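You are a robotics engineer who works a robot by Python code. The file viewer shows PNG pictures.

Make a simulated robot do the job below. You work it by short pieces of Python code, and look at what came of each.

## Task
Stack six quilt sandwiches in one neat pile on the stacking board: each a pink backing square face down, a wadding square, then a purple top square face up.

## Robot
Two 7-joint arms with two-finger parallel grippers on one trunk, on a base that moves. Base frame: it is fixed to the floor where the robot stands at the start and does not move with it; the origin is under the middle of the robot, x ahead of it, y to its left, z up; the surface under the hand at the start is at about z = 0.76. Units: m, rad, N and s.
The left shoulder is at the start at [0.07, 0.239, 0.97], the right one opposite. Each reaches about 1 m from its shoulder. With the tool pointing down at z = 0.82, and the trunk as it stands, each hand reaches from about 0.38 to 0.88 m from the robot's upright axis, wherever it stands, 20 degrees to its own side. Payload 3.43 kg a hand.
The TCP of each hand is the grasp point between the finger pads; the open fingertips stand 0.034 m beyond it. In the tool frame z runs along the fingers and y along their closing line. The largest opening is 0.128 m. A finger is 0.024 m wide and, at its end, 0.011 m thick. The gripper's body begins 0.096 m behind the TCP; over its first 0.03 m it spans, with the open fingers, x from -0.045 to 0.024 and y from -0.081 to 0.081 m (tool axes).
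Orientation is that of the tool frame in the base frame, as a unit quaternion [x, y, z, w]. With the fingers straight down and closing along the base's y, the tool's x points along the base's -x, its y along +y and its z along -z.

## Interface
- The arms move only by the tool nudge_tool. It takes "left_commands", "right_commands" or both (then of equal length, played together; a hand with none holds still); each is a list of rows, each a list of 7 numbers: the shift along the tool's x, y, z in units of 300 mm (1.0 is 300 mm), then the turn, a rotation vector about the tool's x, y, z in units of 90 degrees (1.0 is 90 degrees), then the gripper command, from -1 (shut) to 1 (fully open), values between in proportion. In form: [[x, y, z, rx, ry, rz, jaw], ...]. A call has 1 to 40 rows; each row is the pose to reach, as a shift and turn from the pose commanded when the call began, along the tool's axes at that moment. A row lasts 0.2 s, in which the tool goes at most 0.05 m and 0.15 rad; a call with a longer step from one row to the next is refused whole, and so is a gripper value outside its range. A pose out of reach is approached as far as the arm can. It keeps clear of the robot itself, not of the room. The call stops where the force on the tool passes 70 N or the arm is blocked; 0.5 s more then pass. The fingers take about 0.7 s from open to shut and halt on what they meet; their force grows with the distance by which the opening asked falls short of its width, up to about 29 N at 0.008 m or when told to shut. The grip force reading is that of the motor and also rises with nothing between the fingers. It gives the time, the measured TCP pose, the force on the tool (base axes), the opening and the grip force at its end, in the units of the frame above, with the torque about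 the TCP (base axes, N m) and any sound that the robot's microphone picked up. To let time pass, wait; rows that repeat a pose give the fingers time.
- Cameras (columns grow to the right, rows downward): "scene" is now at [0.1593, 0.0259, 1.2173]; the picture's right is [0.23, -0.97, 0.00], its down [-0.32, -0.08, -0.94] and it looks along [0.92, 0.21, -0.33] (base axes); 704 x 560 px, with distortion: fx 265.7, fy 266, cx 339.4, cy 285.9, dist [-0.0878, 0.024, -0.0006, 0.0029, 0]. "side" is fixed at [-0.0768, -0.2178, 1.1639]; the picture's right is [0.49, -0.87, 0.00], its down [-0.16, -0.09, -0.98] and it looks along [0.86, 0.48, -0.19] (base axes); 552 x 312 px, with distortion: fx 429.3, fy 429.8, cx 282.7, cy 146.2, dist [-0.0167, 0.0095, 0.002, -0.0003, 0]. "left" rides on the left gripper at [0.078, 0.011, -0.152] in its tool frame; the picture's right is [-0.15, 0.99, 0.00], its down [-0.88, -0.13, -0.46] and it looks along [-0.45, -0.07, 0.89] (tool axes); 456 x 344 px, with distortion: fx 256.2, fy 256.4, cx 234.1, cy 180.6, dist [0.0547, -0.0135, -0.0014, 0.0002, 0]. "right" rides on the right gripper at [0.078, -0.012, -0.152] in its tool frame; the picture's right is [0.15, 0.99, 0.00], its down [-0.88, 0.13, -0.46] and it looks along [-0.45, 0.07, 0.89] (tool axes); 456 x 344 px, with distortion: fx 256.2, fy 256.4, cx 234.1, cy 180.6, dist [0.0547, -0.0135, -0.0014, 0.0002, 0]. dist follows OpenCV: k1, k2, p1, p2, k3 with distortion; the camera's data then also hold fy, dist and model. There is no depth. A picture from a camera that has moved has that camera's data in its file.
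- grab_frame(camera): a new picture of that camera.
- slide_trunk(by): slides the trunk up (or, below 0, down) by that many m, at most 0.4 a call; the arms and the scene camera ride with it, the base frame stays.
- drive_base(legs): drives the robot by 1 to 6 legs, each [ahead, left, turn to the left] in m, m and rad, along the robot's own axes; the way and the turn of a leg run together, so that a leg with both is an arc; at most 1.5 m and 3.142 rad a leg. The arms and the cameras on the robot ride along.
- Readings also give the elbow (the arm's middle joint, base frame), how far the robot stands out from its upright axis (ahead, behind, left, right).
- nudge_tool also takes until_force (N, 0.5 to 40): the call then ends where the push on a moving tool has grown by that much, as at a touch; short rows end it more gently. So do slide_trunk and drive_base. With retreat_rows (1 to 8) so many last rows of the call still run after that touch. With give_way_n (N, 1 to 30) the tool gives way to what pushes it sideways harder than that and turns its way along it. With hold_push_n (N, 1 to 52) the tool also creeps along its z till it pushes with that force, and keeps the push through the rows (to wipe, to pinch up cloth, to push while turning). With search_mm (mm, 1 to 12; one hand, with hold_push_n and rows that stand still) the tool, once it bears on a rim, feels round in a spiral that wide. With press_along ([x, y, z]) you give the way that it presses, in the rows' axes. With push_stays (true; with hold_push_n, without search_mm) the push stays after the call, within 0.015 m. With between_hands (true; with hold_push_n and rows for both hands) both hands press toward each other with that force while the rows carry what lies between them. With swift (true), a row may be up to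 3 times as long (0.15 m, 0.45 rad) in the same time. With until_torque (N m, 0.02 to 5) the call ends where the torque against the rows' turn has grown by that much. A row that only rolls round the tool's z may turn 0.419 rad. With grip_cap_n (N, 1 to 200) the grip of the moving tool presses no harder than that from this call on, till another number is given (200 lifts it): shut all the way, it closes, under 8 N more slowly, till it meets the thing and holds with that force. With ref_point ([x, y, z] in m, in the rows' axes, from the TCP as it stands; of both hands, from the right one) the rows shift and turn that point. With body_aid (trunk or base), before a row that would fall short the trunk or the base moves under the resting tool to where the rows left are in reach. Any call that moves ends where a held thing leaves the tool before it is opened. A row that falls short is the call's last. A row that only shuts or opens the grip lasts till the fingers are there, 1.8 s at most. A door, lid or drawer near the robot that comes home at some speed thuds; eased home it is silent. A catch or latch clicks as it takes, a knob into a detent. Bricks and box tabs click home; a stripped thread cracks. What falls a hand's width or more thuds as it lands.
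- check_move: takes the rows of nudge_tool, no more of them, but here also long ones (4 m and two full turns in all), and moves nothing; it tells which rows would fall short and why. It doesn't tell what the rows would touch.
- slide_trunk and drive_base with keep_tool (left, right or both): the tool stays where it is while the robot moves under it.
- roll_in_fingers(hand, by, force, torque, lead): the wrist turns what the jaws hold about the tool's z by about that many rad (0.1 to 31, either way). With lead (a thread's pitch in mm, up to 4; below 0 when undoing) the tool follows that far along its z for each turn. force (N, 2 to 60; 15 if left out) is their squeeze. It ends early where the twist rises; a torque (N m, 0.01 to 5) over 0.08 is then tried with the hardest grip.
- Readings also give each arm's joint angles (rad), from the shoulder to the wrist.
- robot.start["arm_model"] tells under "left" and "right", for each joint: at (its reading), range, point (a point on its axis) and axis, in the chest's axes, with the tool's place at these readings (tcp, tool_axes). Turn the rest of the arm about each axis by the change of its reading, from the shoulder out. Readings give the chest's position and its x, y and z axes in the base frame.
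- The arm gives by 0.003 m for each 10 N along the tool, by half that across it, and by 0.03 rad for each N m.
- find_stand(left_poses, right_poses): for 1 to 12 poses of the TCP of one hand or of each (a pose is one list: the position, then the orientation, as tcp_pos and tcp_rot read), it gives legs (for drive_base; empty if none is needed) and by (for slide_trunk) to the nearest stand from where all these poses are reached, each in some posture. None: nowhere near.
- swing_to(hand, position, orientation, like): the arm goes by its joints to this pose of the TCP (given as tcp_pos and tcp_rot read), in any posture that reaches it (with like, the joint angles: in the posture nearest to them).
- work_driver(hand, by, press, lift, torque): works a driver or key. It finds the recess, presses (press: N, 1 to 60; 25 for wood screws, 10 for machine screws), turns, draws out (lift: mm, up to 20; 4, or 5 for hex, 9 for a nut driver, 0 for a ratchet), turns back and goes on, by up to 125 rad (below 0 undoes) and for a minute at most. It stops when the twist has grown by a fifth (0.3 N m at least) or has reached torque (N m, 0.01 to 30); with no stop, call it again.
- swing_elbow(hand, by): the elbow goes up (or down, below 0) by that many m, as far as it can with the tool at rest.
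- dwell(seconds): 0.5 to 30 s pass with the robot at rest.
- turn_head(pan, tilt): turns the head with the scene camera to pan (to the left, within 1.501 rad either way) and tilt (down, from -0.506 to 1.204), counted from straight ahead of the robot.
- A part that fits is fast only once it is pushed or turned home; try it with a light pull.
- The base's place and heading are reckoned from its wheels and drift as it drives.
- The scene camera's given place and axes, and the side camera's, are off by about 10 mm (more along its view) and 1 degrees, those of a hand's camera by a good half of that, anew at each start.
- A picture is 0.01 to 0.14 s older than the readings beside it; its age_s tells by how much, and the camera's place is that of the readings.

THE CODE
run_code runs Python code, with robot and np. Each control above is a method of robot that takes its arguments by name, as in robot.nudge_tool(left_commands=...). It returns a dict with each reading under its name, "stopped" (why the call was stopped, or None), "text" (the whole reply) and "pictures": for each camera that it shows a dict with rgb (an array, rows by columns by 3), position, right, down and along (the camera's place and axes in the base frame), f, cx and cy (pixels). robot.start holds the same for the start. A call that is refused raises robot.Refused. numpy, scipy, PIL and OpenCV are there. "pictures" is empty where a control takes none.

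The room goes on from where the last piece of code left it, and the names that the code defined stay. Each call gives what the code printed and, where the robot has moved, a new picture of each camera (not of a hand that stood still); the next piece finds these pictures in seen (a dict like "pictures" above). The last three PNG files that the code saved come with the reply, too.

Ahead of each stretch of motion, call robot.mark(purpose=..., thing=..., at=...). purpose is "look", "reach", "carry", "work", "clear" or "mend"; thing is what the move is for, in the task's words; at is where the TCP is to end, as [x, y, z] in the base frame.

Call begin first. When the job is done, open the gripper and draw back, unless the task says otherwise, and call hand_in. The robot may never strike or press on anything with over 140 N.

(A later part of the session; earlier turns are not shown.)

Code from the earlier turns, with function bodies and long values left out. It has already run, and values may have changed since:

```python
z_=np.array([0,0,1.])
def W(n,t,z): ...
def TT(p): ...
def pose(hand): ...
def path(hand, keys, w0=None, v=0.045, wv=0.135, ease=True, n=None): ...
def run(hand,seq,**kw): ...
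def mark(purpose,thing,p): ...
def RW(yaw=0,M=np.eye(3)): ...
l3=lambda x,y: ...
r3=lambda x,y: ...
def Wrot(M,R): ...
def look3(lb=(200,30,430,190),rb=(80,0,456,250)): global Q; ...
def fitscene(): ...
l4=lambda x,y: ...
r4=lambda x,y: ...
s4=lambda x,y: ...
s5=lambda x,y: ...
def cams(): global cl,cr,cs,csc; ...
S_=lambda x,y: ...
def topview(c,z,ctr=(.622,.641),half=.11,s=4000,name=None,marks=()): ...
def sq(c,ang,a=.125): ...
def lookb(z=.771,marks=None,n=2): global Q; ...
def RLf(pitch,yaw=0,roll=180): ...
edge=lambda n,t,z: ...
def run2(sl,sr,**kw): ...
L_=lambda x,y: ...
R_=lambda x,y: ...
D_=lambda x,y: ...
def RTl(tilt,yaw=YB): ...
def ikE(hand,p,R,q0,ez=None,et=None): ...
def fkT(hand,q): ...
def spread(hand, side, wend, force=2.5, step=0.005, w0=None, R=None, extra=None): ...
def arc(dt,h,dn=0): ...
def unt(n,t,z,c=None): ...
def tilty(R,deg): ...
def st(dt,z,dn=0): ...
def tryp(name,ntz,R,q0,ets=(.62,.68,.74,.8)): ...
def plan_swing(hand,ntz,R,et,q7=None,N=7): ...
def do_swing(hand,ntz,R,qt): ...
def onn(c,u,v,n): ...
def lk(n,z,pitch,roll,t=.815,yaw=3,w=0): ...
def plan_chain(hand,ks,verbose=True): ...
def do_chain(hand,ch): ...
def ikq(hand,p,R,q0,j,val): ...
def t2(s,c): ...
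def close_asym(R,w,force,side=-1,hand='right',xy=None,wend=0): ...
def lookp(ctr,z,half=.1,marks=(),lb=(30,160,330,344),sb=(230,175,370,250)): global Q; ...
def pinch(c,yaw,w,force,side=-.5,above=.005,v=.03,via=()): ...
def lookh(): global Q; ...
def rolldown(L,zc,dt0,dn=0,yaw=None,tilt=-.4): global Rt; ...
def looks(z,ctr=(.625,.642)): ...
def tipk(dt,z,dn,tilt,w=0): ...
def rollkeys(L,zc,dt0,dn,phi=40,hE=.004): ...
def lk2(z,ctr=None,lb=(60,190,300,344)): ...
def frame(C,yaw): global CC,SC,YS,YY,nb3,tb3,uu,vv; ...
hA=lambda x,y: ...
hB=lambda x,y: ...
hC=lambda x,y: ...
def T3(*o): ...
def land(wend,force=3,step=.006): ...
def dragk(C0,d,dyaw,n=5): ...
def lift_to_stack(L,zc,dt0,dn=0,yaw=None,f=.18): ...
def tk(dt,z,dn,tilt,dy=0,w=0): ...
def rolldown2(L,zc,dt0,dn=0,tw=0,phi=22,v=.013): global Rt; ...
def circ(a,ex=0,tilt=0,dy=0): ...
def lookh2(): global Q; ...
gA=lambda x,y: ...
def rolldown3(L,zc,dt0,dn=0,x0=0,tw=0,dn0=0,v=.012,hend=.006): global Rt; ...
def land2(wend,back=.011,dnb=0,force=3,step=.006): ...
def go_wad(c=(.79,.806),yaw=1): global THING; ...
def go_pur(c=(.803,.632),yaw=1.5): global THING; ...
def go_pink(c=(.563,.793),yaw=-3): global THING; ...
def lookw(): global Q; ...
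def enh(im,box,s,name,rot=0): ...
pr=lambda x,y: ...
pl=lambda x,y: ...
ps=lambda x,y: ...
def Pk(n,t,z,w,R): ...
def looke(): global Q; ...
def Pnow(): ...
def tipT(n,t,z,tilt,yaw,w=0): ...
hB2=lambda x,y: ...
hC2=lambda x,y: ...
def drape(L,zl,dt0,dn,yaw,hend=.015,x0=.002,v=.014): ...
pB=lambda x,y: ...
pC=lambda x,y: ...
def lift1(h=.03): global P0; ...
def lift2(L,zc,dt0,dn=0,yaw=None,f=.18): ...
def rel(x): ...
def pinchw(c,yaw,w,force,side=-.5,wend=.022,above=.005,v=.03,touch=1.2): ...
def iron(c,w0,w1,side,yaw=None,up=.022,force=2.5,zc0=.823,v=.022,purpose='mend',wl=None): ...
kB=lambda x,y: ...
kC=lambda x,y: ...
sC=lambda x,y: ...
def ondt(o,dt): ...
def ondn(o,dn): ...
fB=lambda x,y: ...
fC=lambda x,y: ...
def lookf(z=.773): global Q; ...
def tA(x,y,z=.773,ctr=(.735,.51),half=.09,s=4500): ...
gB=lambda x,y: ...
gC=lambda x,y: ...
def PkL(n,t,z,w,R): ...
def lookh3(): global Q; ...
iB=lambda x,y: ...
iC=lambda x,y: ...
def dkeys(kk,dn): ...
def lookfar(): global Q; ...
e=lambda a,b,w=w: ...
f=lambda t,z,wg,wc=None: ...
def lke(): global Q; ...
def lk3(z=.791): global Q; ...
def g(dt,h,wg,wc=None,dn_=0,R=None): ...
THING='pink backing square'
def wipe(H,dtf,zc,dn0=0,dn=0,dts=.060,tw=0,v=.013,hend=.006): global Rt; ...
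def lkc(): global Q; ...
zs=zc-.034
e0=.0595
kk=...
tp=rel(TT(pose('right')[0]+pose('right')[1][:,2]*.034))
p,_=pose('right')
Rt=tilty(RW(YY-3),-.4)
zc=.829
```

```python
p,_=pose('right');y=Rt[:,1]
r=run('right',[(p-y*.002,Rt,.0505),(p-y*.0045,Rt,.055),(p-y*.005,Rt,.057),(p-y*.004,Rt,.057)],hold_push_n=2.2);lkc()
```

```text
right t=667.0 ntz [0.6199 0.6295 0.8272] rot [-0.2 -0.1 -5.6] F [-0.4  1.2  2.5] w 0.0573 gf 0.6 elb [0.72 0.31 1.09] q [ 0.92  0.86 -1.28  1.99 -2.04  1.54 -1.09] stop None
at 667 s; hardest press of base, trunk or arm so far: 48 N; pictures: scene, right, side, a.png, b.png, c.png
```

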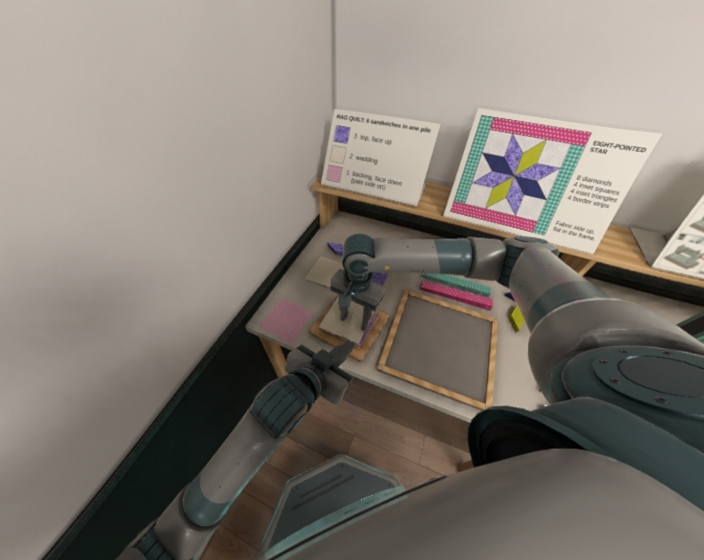

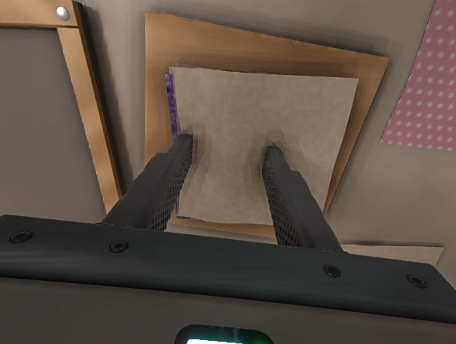

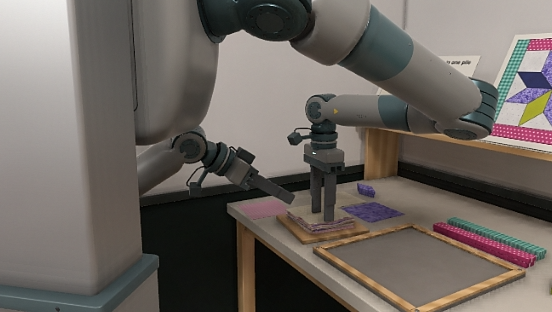

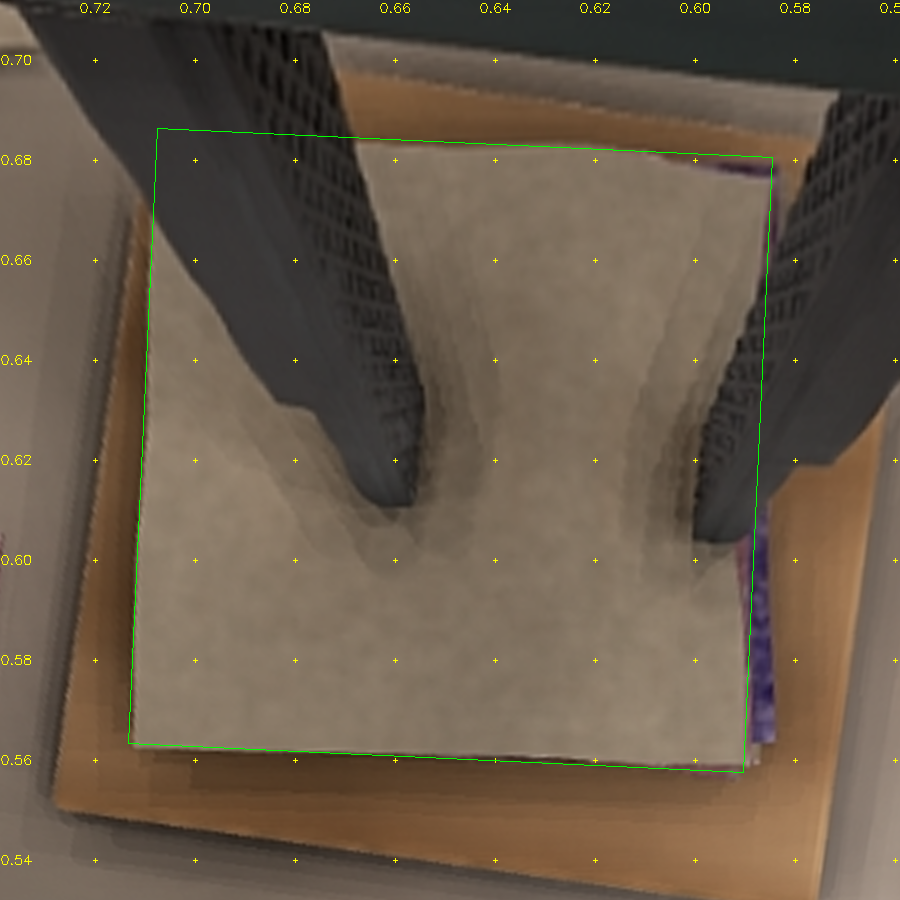

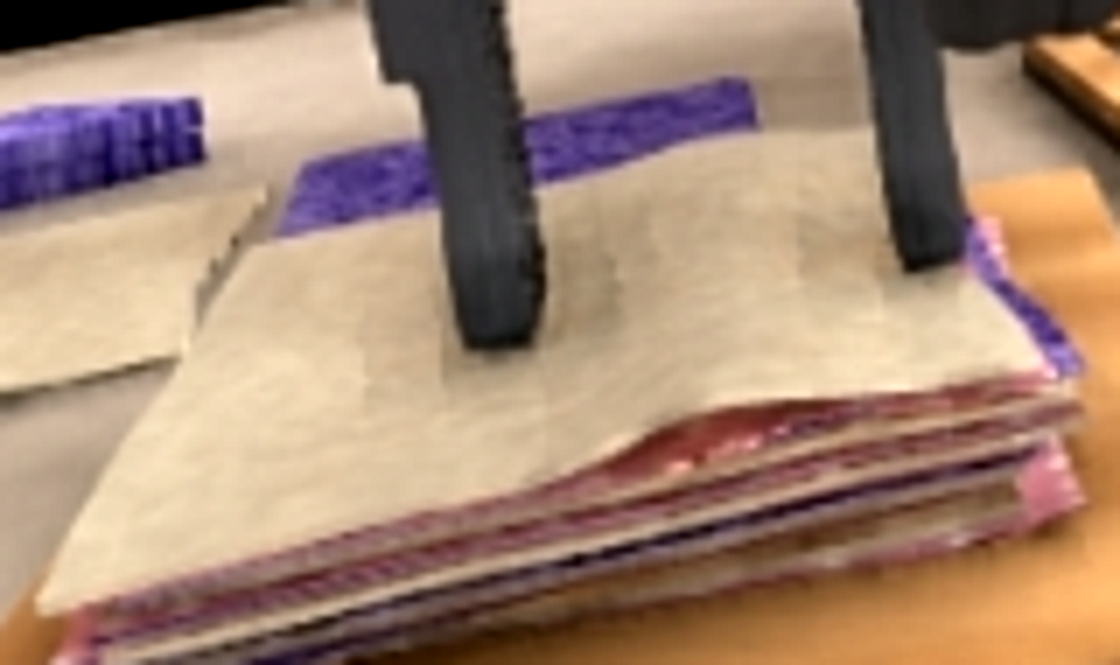

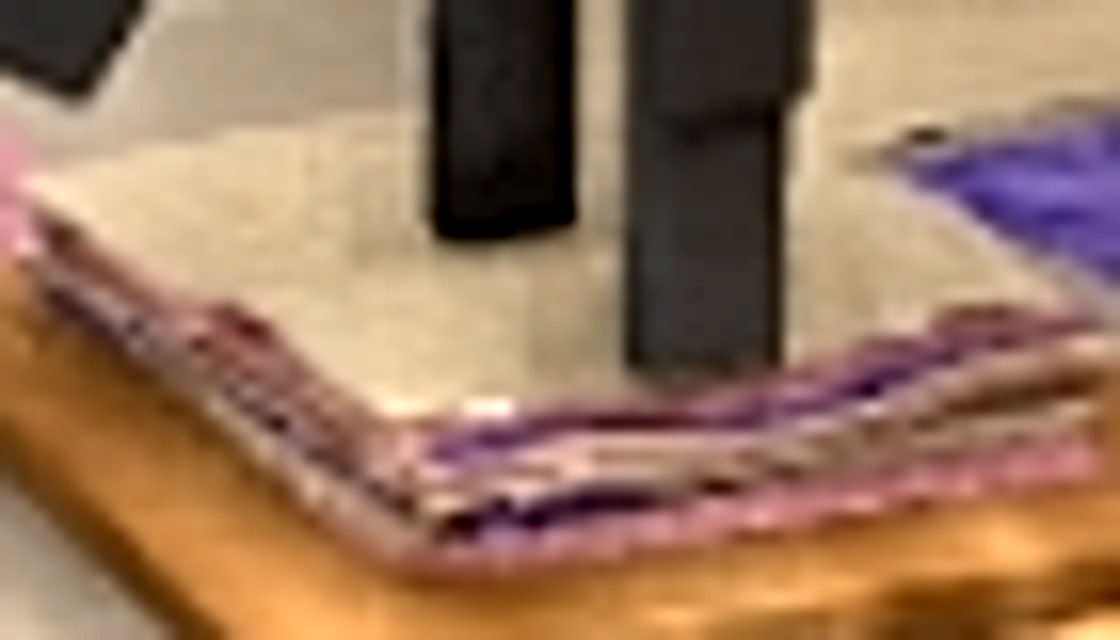

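```python
go_pur((.808,.642),1)
lookp((.808,.668),.763,lb=(0,170,300,344))
```

```text
right t=669.0 ntz [0.8083 0.6427 0.8405] rot [-0.   0.1  0.7] F [ 0.7 -1.   0.9] w 0.042 gf 0.1 elb [0.73 0.31 1.13] q [ 1.04  0.87 -1.22  1.47 -1.9   1.46 -1.72] stop None
at 669 s; hardest press of base, trunk or arm so far: 48 N; pictures: scene, right, side, a.png, b.png, c.png
```

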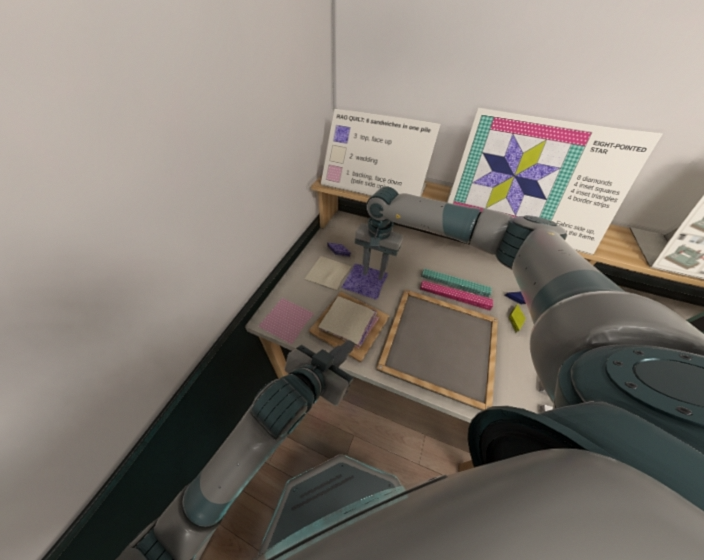

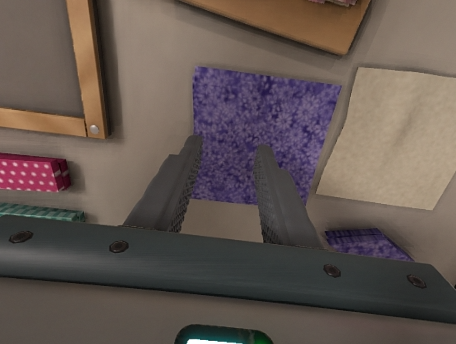

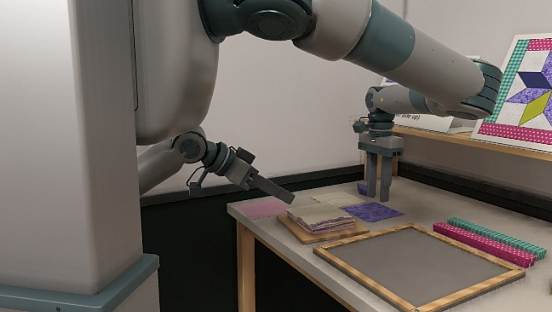

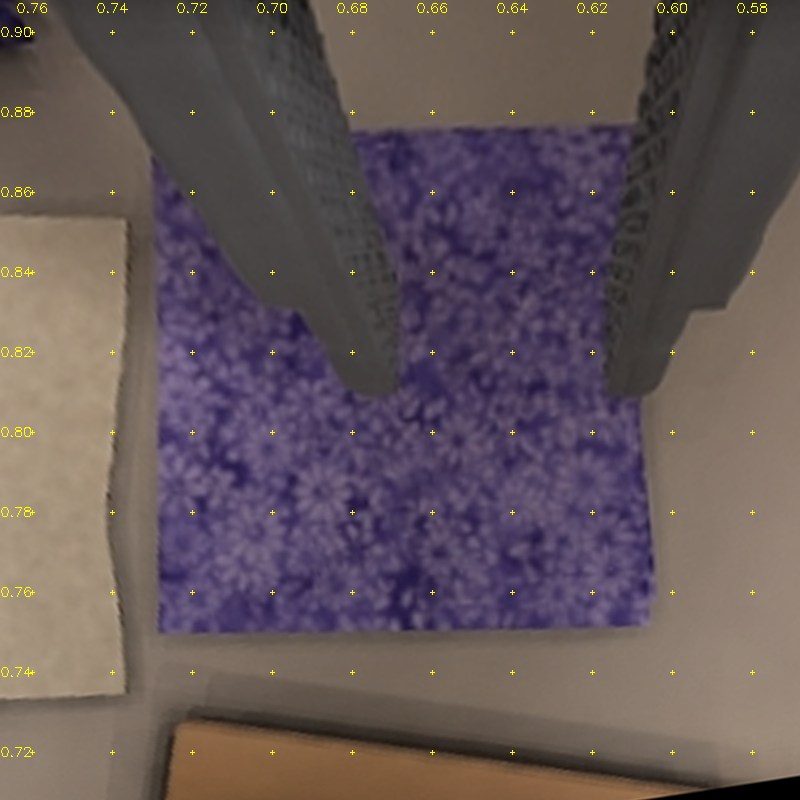

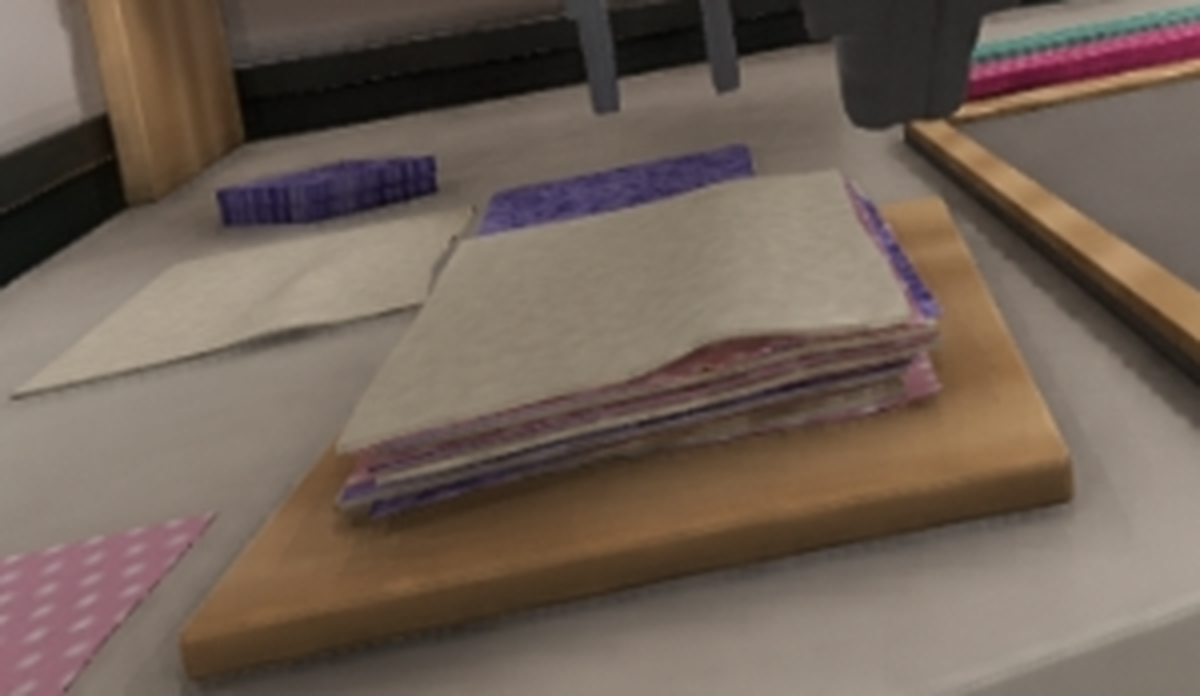

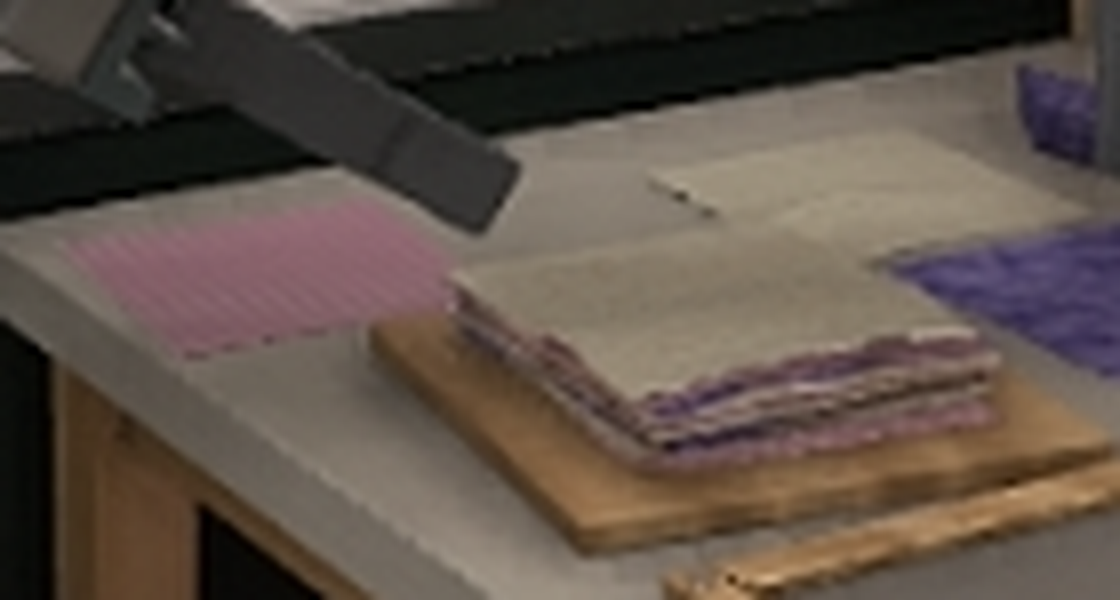

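```python
frame((.621,.647),-2.7);L=.075;zc=.830;dt0=.056;dn=0
mark('reach',THING,W(.812,.6425,.796))
r=pinch((.812,.6425,.796),.8,.042,2.6)
r=lift1(.03)
lookp((.81,.668),.763,lb=(0,130,300,304))
```

```text
right t=670.1 ntz [0.8115 0.6415 0.801 ] rot [-0.1  0.1  0.4] F [ 0.3  0.2 -0.9] w 0.042 gf 0.1 elb [0.72 0.32 1.11] q [ 0.99  0.84 -1.24  1.4  -1.92  1.4  -1.75] stop None
right t=671.3 ntz [0.8116 0.6432 0.7963] rot [-0.   0.1  1.1] F [-0.2 -0.   1.3] w 0.042 gf 0.0 elb [0.72 0.33 1.11] q [ 0.99  0.84 -1.24  1.39 -1.92  1.39 -1.77] stop stopped in row 1 (right hand): the force on the tool changed by as much as was asked; the commanded pose now lies on the row's line, as far along as the tool got
right t=673.3 ntz [0.8124 0.6515 0.7963] rot [-0.2 -0.2  0.7] F [-0.1 -0.3  2.6] w 0.0023 gf 29.0 elb [0.72 0.33 1.11] q [ 1.    0.82 -1.24  1.36 -1.93  1.39 -1.76] stop None
right t=674.4 ntz [0.8126 0.6563 0.8253] rot [-0.1 -0.1  0.8] F [ 0.3 -0.1  0. ] w 0.0023 gf 29.0 elb [0.72 0.33 1.12] q [ 1.04  0.83 -1.23  1.4  -1.91  1.44 -1.74] stop None
at 674 s; hardest press of base, trunk or arm so far: 48 N; pictures: scene, right, side, a.png, b.png, c.png
```

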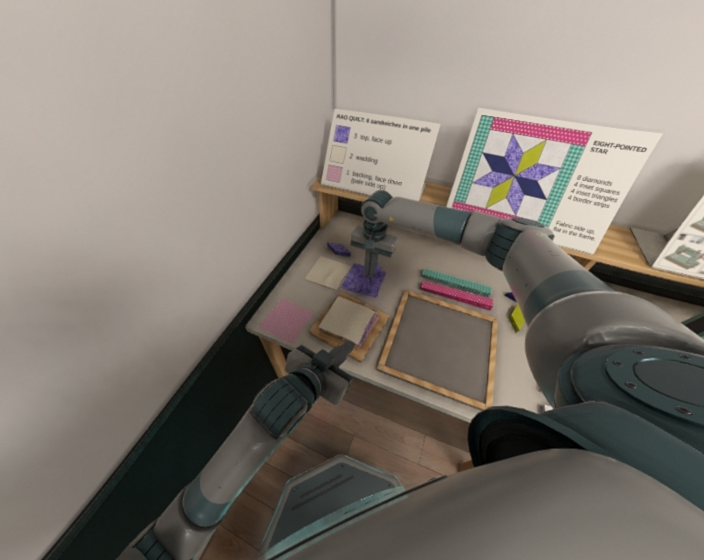

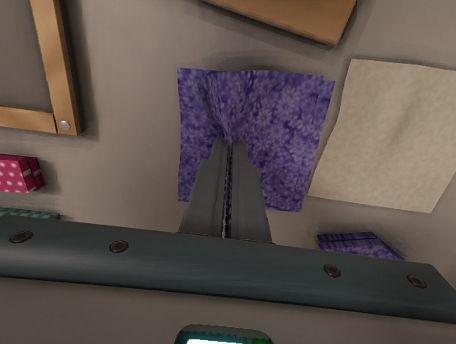

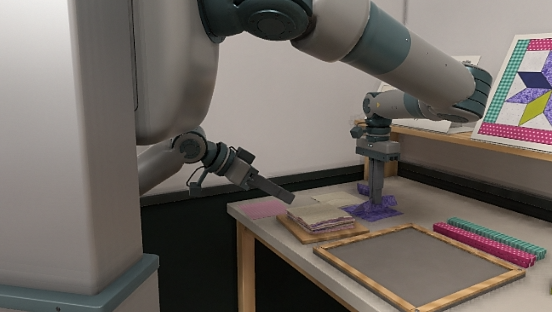

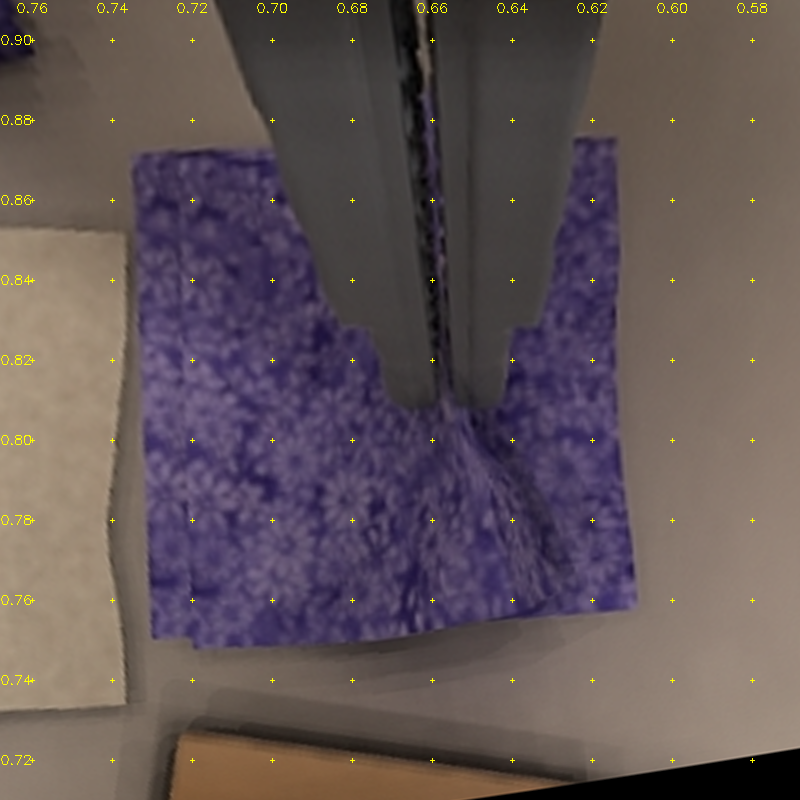

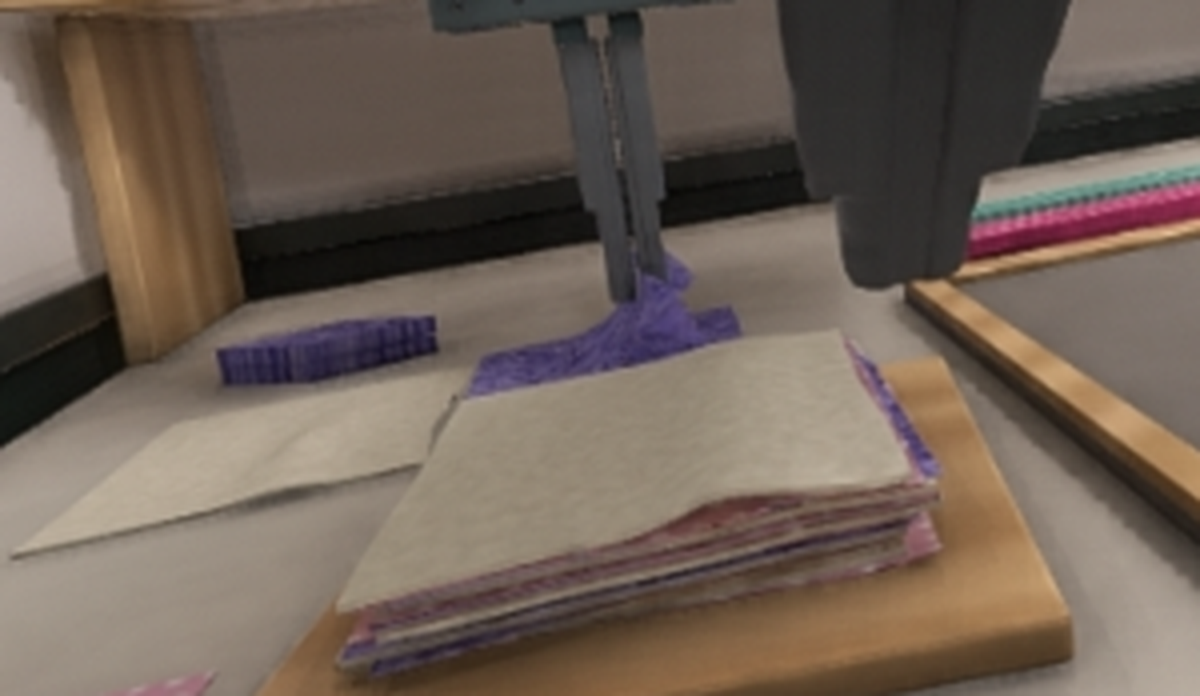

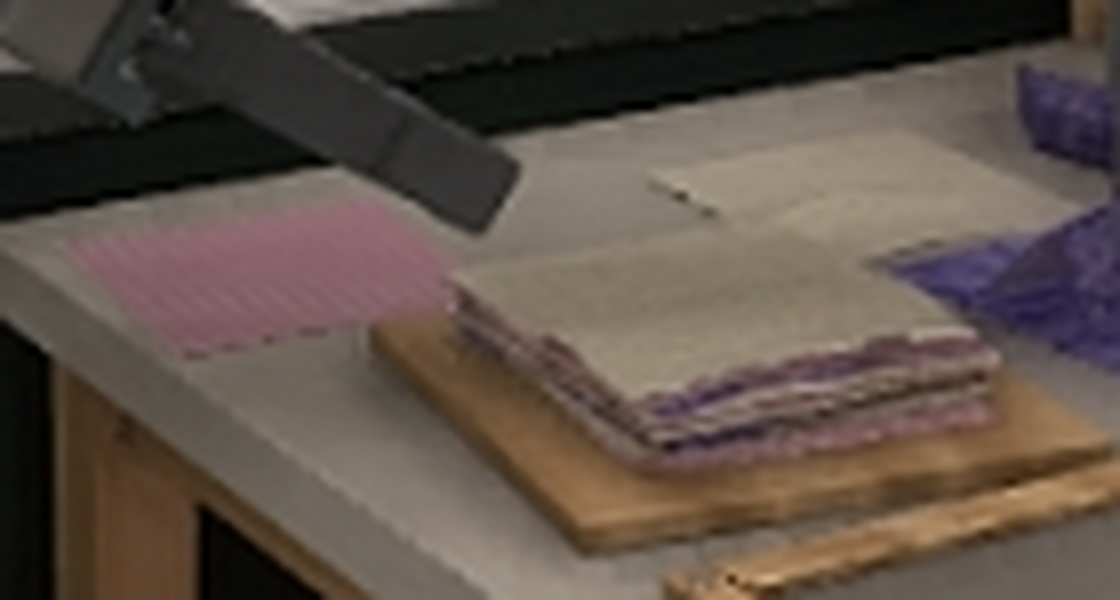

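```python
r=lift2(.078,zc,.070,0,YY);lookh()
```

```text
right t=677.2 ntz [0.623  0.7174 0.9211] rot [-0.2 -0.4 -2.7] F [-0.1  0.7  0.6] w 0.0021 gf 29.0 elb [0.72 0.39 1.12] q [ 1.12  0.7  -1.24  1.87 -1.9   1.7  -1.12] stop None
at 677 s; hardest press of base, trunk or arm so far: 48 N; pictures: scene, right, side, a.png, b.png, c.png
```

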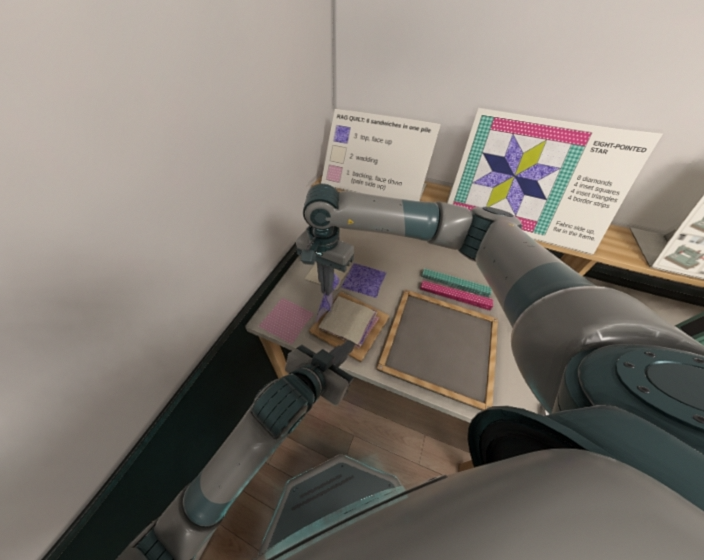

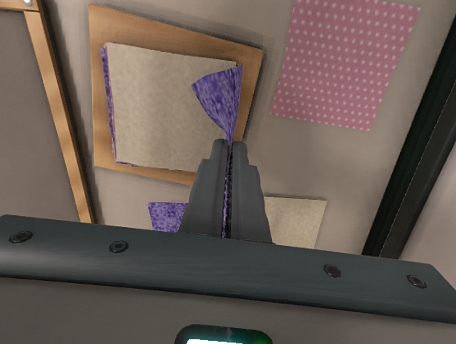

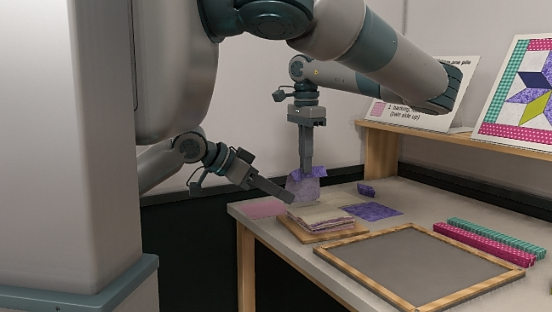

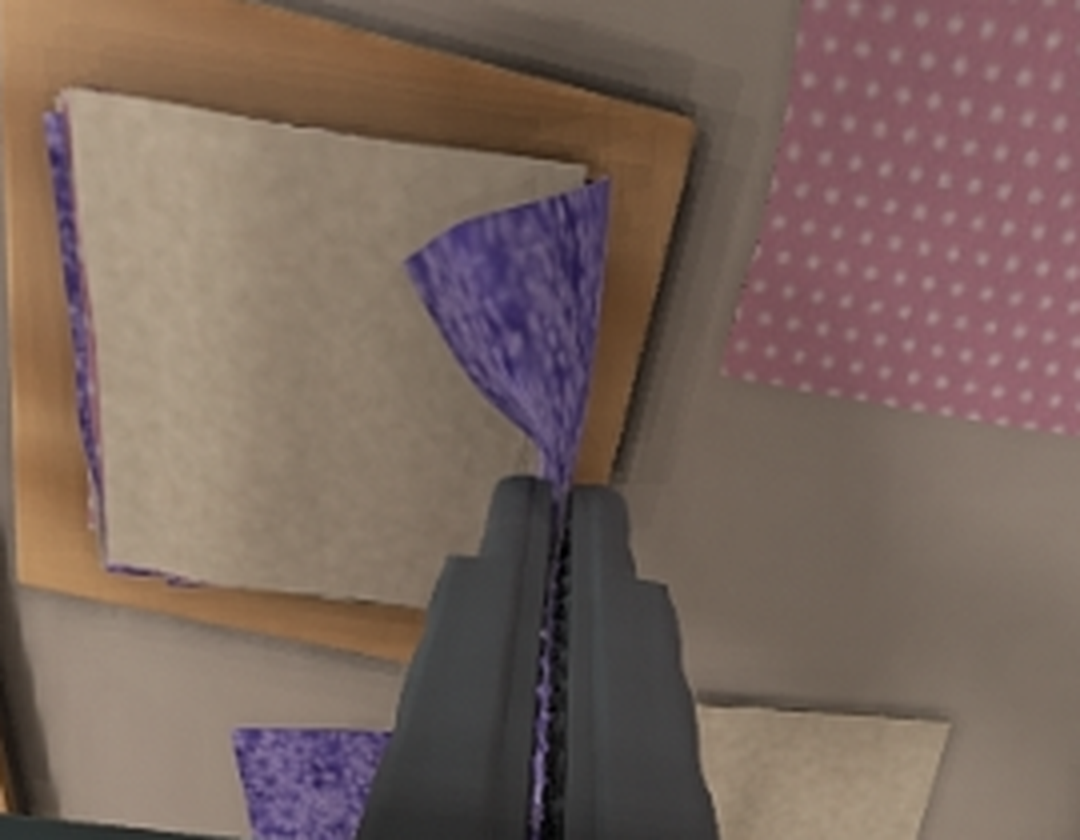

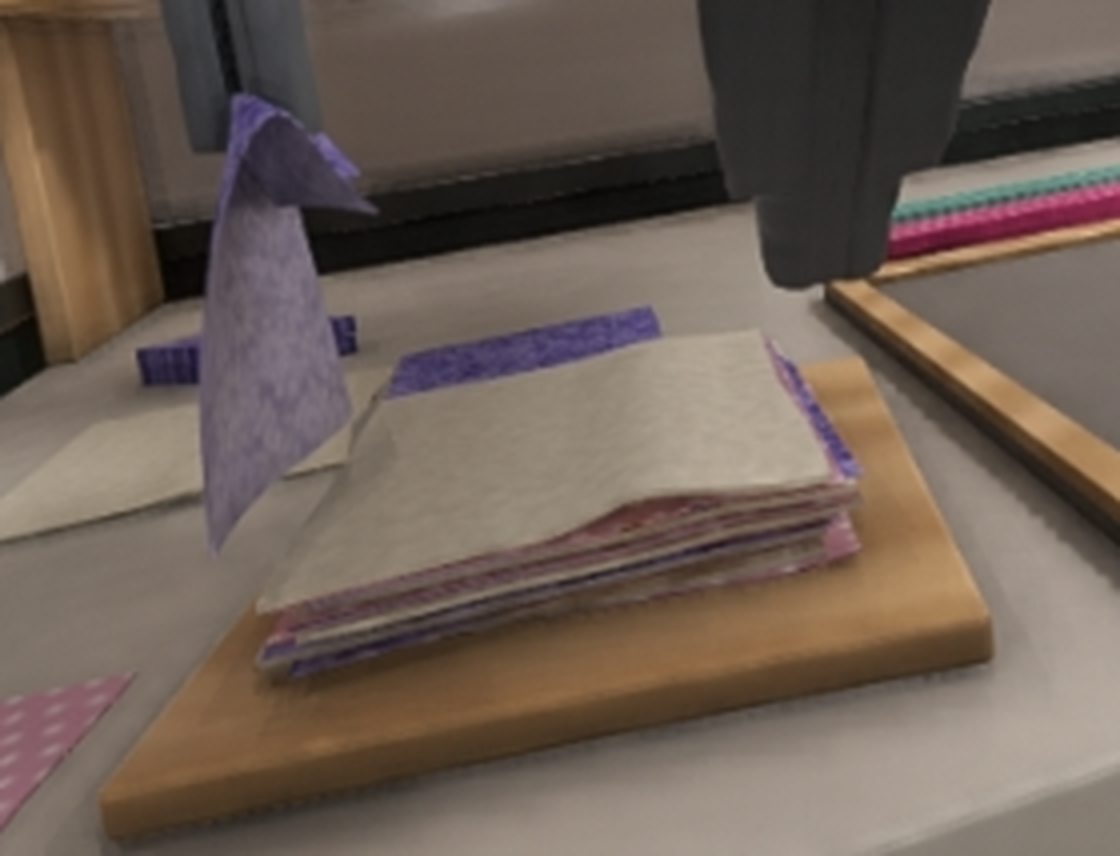

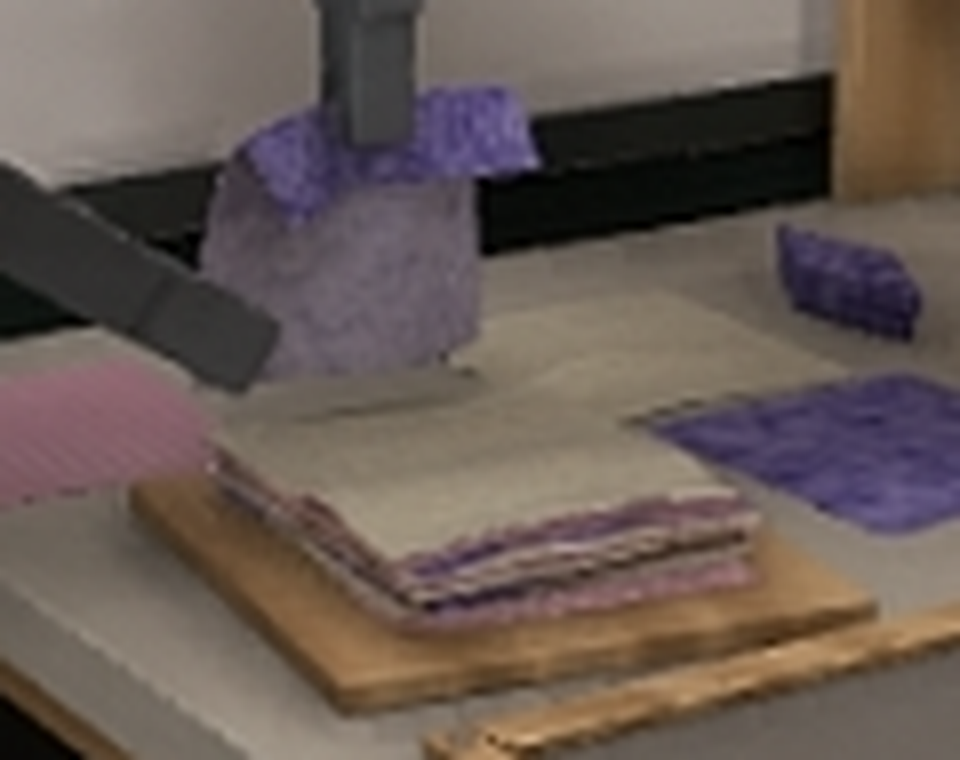

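```python
print('bottom near',rel(T3(hA(610,178),hB(215,558))))
print('bottom far',rel(T3(hB(350,415),hC(481,338))))
print('flap near',rel(T3(hA(404,262),hB(378,212),hC(297,222))))
print('flap far',rel(T3(hB(360,175),hC(540,165))))
print('wad NL',rel(T3(hA(585,166),hB(257,607),hC(210,440))))
print('wad NR',rel(T3(hA(68,90),hB(830,478),hC(398,560))))
print('wad FR',rel(T3(hA(110,563),hB(760,332),hC(735,490))))
print('tip',rel(TT(pose('right')[0])-z_*.034))
for x,y in [(280,377),(350,375),(440,362),(481,338)]:
    print(x,y,[rel(ondt(hC(x,y),d)) for d in (.068,.076)])
for x,y in [(340,183),(380,180),(430,182)]:
    print(x,y,[rel(ondt(hC(x,y),d)) for d in (.062,.069)])
```

```text
[0.5621 0.7211 0.8058] [0.0006, 0.0006]
bottom near (np.float64(-0.0623), np.float64(0.0713), np.float64(0.8058))
[0.6717 0.7195 0.8029] [0.0044, 0.0044]
bottom far (np.float64(0.0473), np.float64(0.0748), np.float64(0.8029))
[0.577  0.6818 0.871 ] [0.0015, 0.0013, 0.0014]
flap near (np.float64(-0.0456), np.float64(0.0327), np.float64(0.871))
[0.6872 0.7063 0.8704] [0.0012, 0.0012]
flap far (np.float64(0.0633), np.float64(0.0623), np.float64(0.8704))
[0.5616 0.7147 0.7933] [0.0015, 0.0005, 0.0011]
wad NL (np.float64(-0.0625), np.float64(0.0649), np.float64(0.7933))
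[0.5569 0.5911 0.7932] [0.0015, 0.001, 0.001]
wad NR (np.float64(-0.0614), np.float64(-0.0588), np.float64(0.7932))
[0.6776 0.5862 0.7943] [0.001, 0.0014, 0.001]
wad FR (np.float64(0.0594), np.float64(-0.0581), np.float64(0.7943))
tip (np.float64(-0.0013), np.float64(0.0705), np.float64(0.8871))
280 377 [(np.float64(-0.0335), np.float64(0.068), np.float64(0.8088)), (np.float64(-0.0294), np.float64(0.076), np.float64(0.8058))]
350 375 [(np.float64(-0.0073), np.float64(0.068), np.float64(0.8052)), (np.float64(-0.0029), np.float64(0.076), np.float64(0.8022))]
440 362 [(np.float64(0.0274), np.float64(0.068), np.float64(0.8041)), (np.float64(0.032), np.float64(0.076), np.float64(0.801))]
481 338 [(np.float64(0.0435), np.float64(0.068), np.float64(0.81)), (np.float64(0.0483), np.float64(0.076), np.float64(0.807))]
340 183 [(np.float64(-0.0133), np.float64(0.062), np.float64(0.8736)), (np.float64(-0.0096), np.float64(0.069), np.float64(0.8715))]
380 180 [(np.float64(0.0017), np.float64(0.062), np.float64(0.8726)), (np.float64(0.0055), np.float64(0.069), np.float64(0.8704))]
430 182 [(np.float64(0.0206), np.float64(0.062), np.float64(0.8693)), (np.float64(0.0246), np.float64(0.069), np.float64(0.8671))]
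at 677 s; hardest press of base, trunk or arm so far: 48 N; pictures: none, as the robot has not moved
```

```python
zc=.8305;zs=zc-.034;Rt=tilty(RW(YY),-.4)
kk=[(.072,.084),(.066,.076),(.045,.072),(.021,.061),(-.001,.046),(-.016,.031),(-.022,.019)]
mark('carry',THING,st(-.014,zc,-.001))
r=run('right',path('right',[tk(x,zs+h,-.001,0) for x,h in kk],w0=0,v=.013,wv=.07));lkc()
```

```text
right t=680.3 ntz [0.6187 0.6263 0.8482] rot [ 0.2  0.4 -2.6] F [ 0.  -0.2 -0.6] w 0.0018 gf 28.6 elb [0.72 0.3  1.1 ] q [ 0.95  0.88 -1.27  2.03 -2.    1.56 -1.13] stop None
at 680 s; hardest press of base, trunk or arm so far: 48 N; pictures: scene, right, side, a.png, b.png, c.png
```

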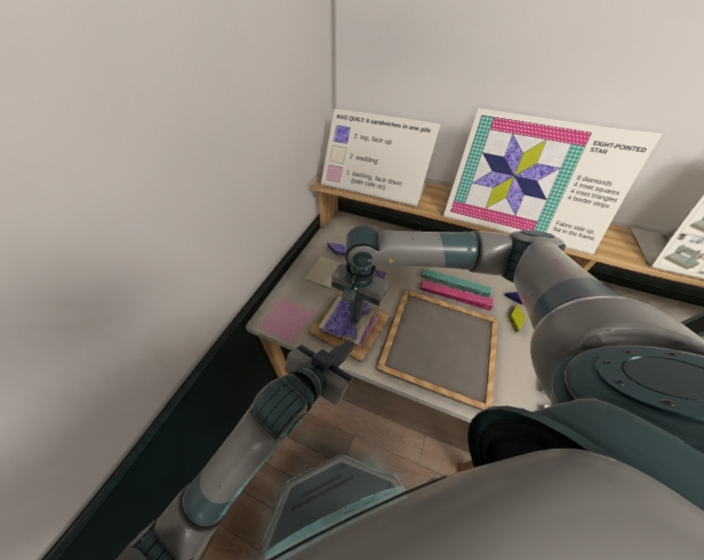

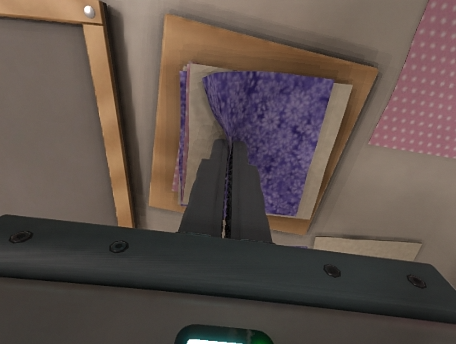

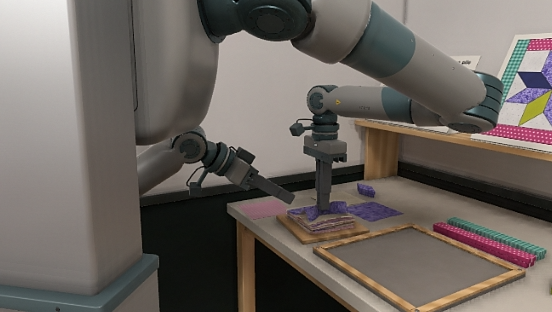

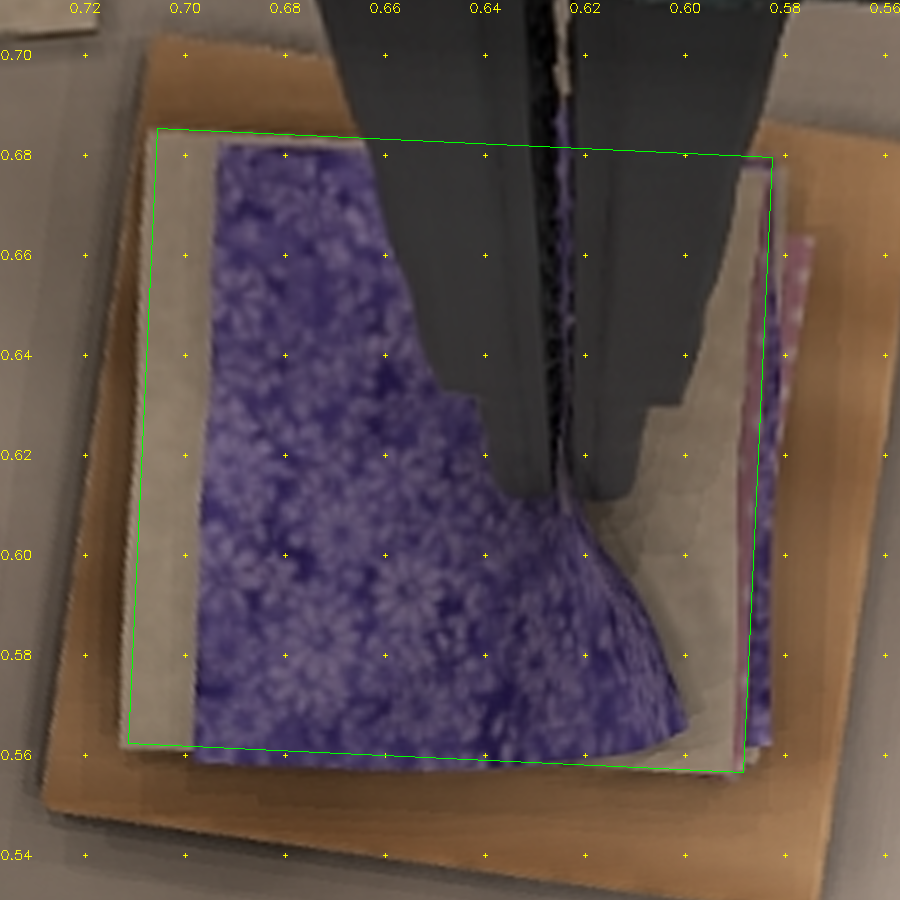

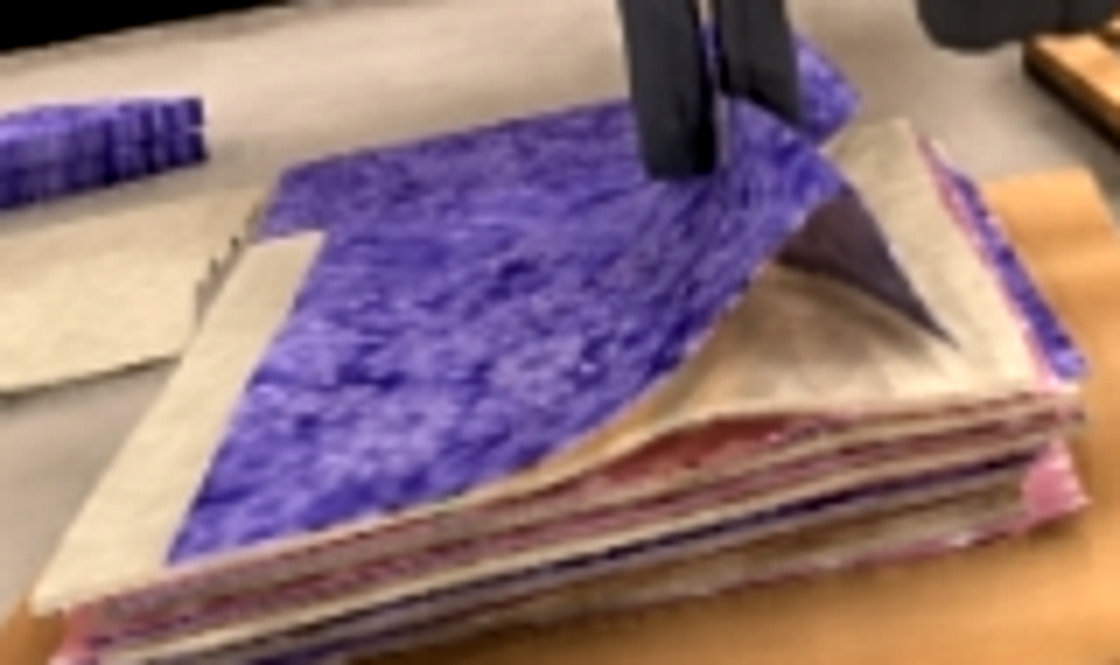

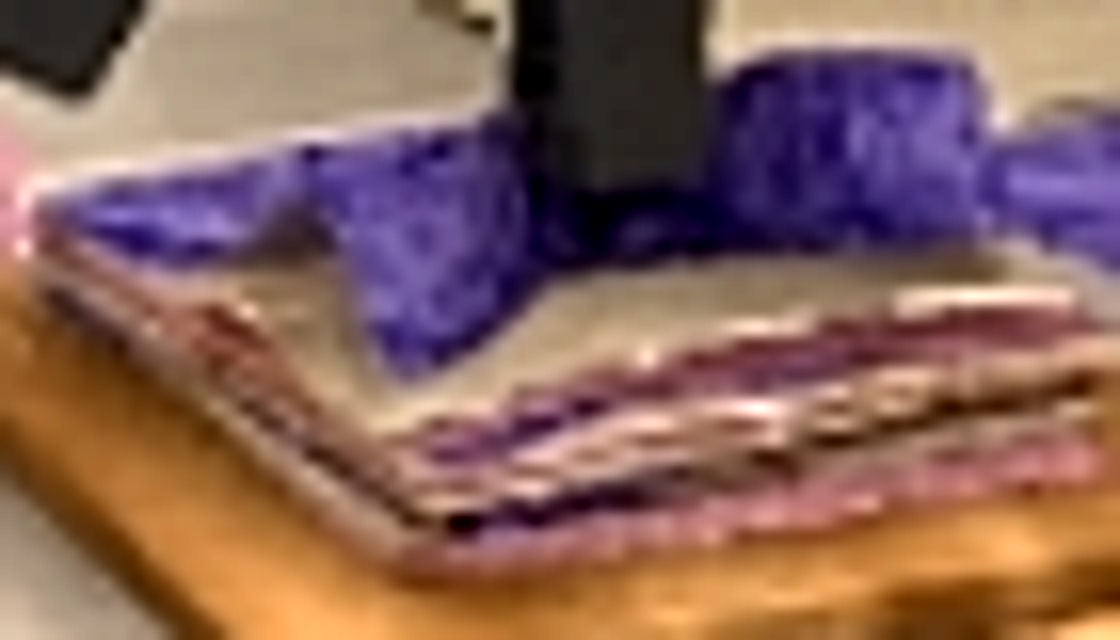

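```python
p,R=pose('right');y=Rt[:,1];u=W(*uu)
mark('work',THING,p+y*.012-z_*.010)
r=run('right',[(p+y*a+u*c-z_*b,Rt,0) for a,b,c in [(.001,.002,0),(.004,.004,0),(.0075,.006,.0005),(.0105,.008,.001),(.012,.010,.001)]]);lkc()
```

```text
right t=681.7 ntz [0.622  0.6381 0.8392] rot [-0.4 -0.2 -3.2] F [ 1.2 -0.3  1.1] w 0.0018 gf 29.4 elb [0.72 0.31 1.1 ] q [ 0.95  0.84 -1.28  1.98 -2.02  1.56 -1.13] stop None
at 682 s; hardest press of base, trunk or arm so far: 48 N; pictures: scene, right, side, a.png, b.png, c.png
```

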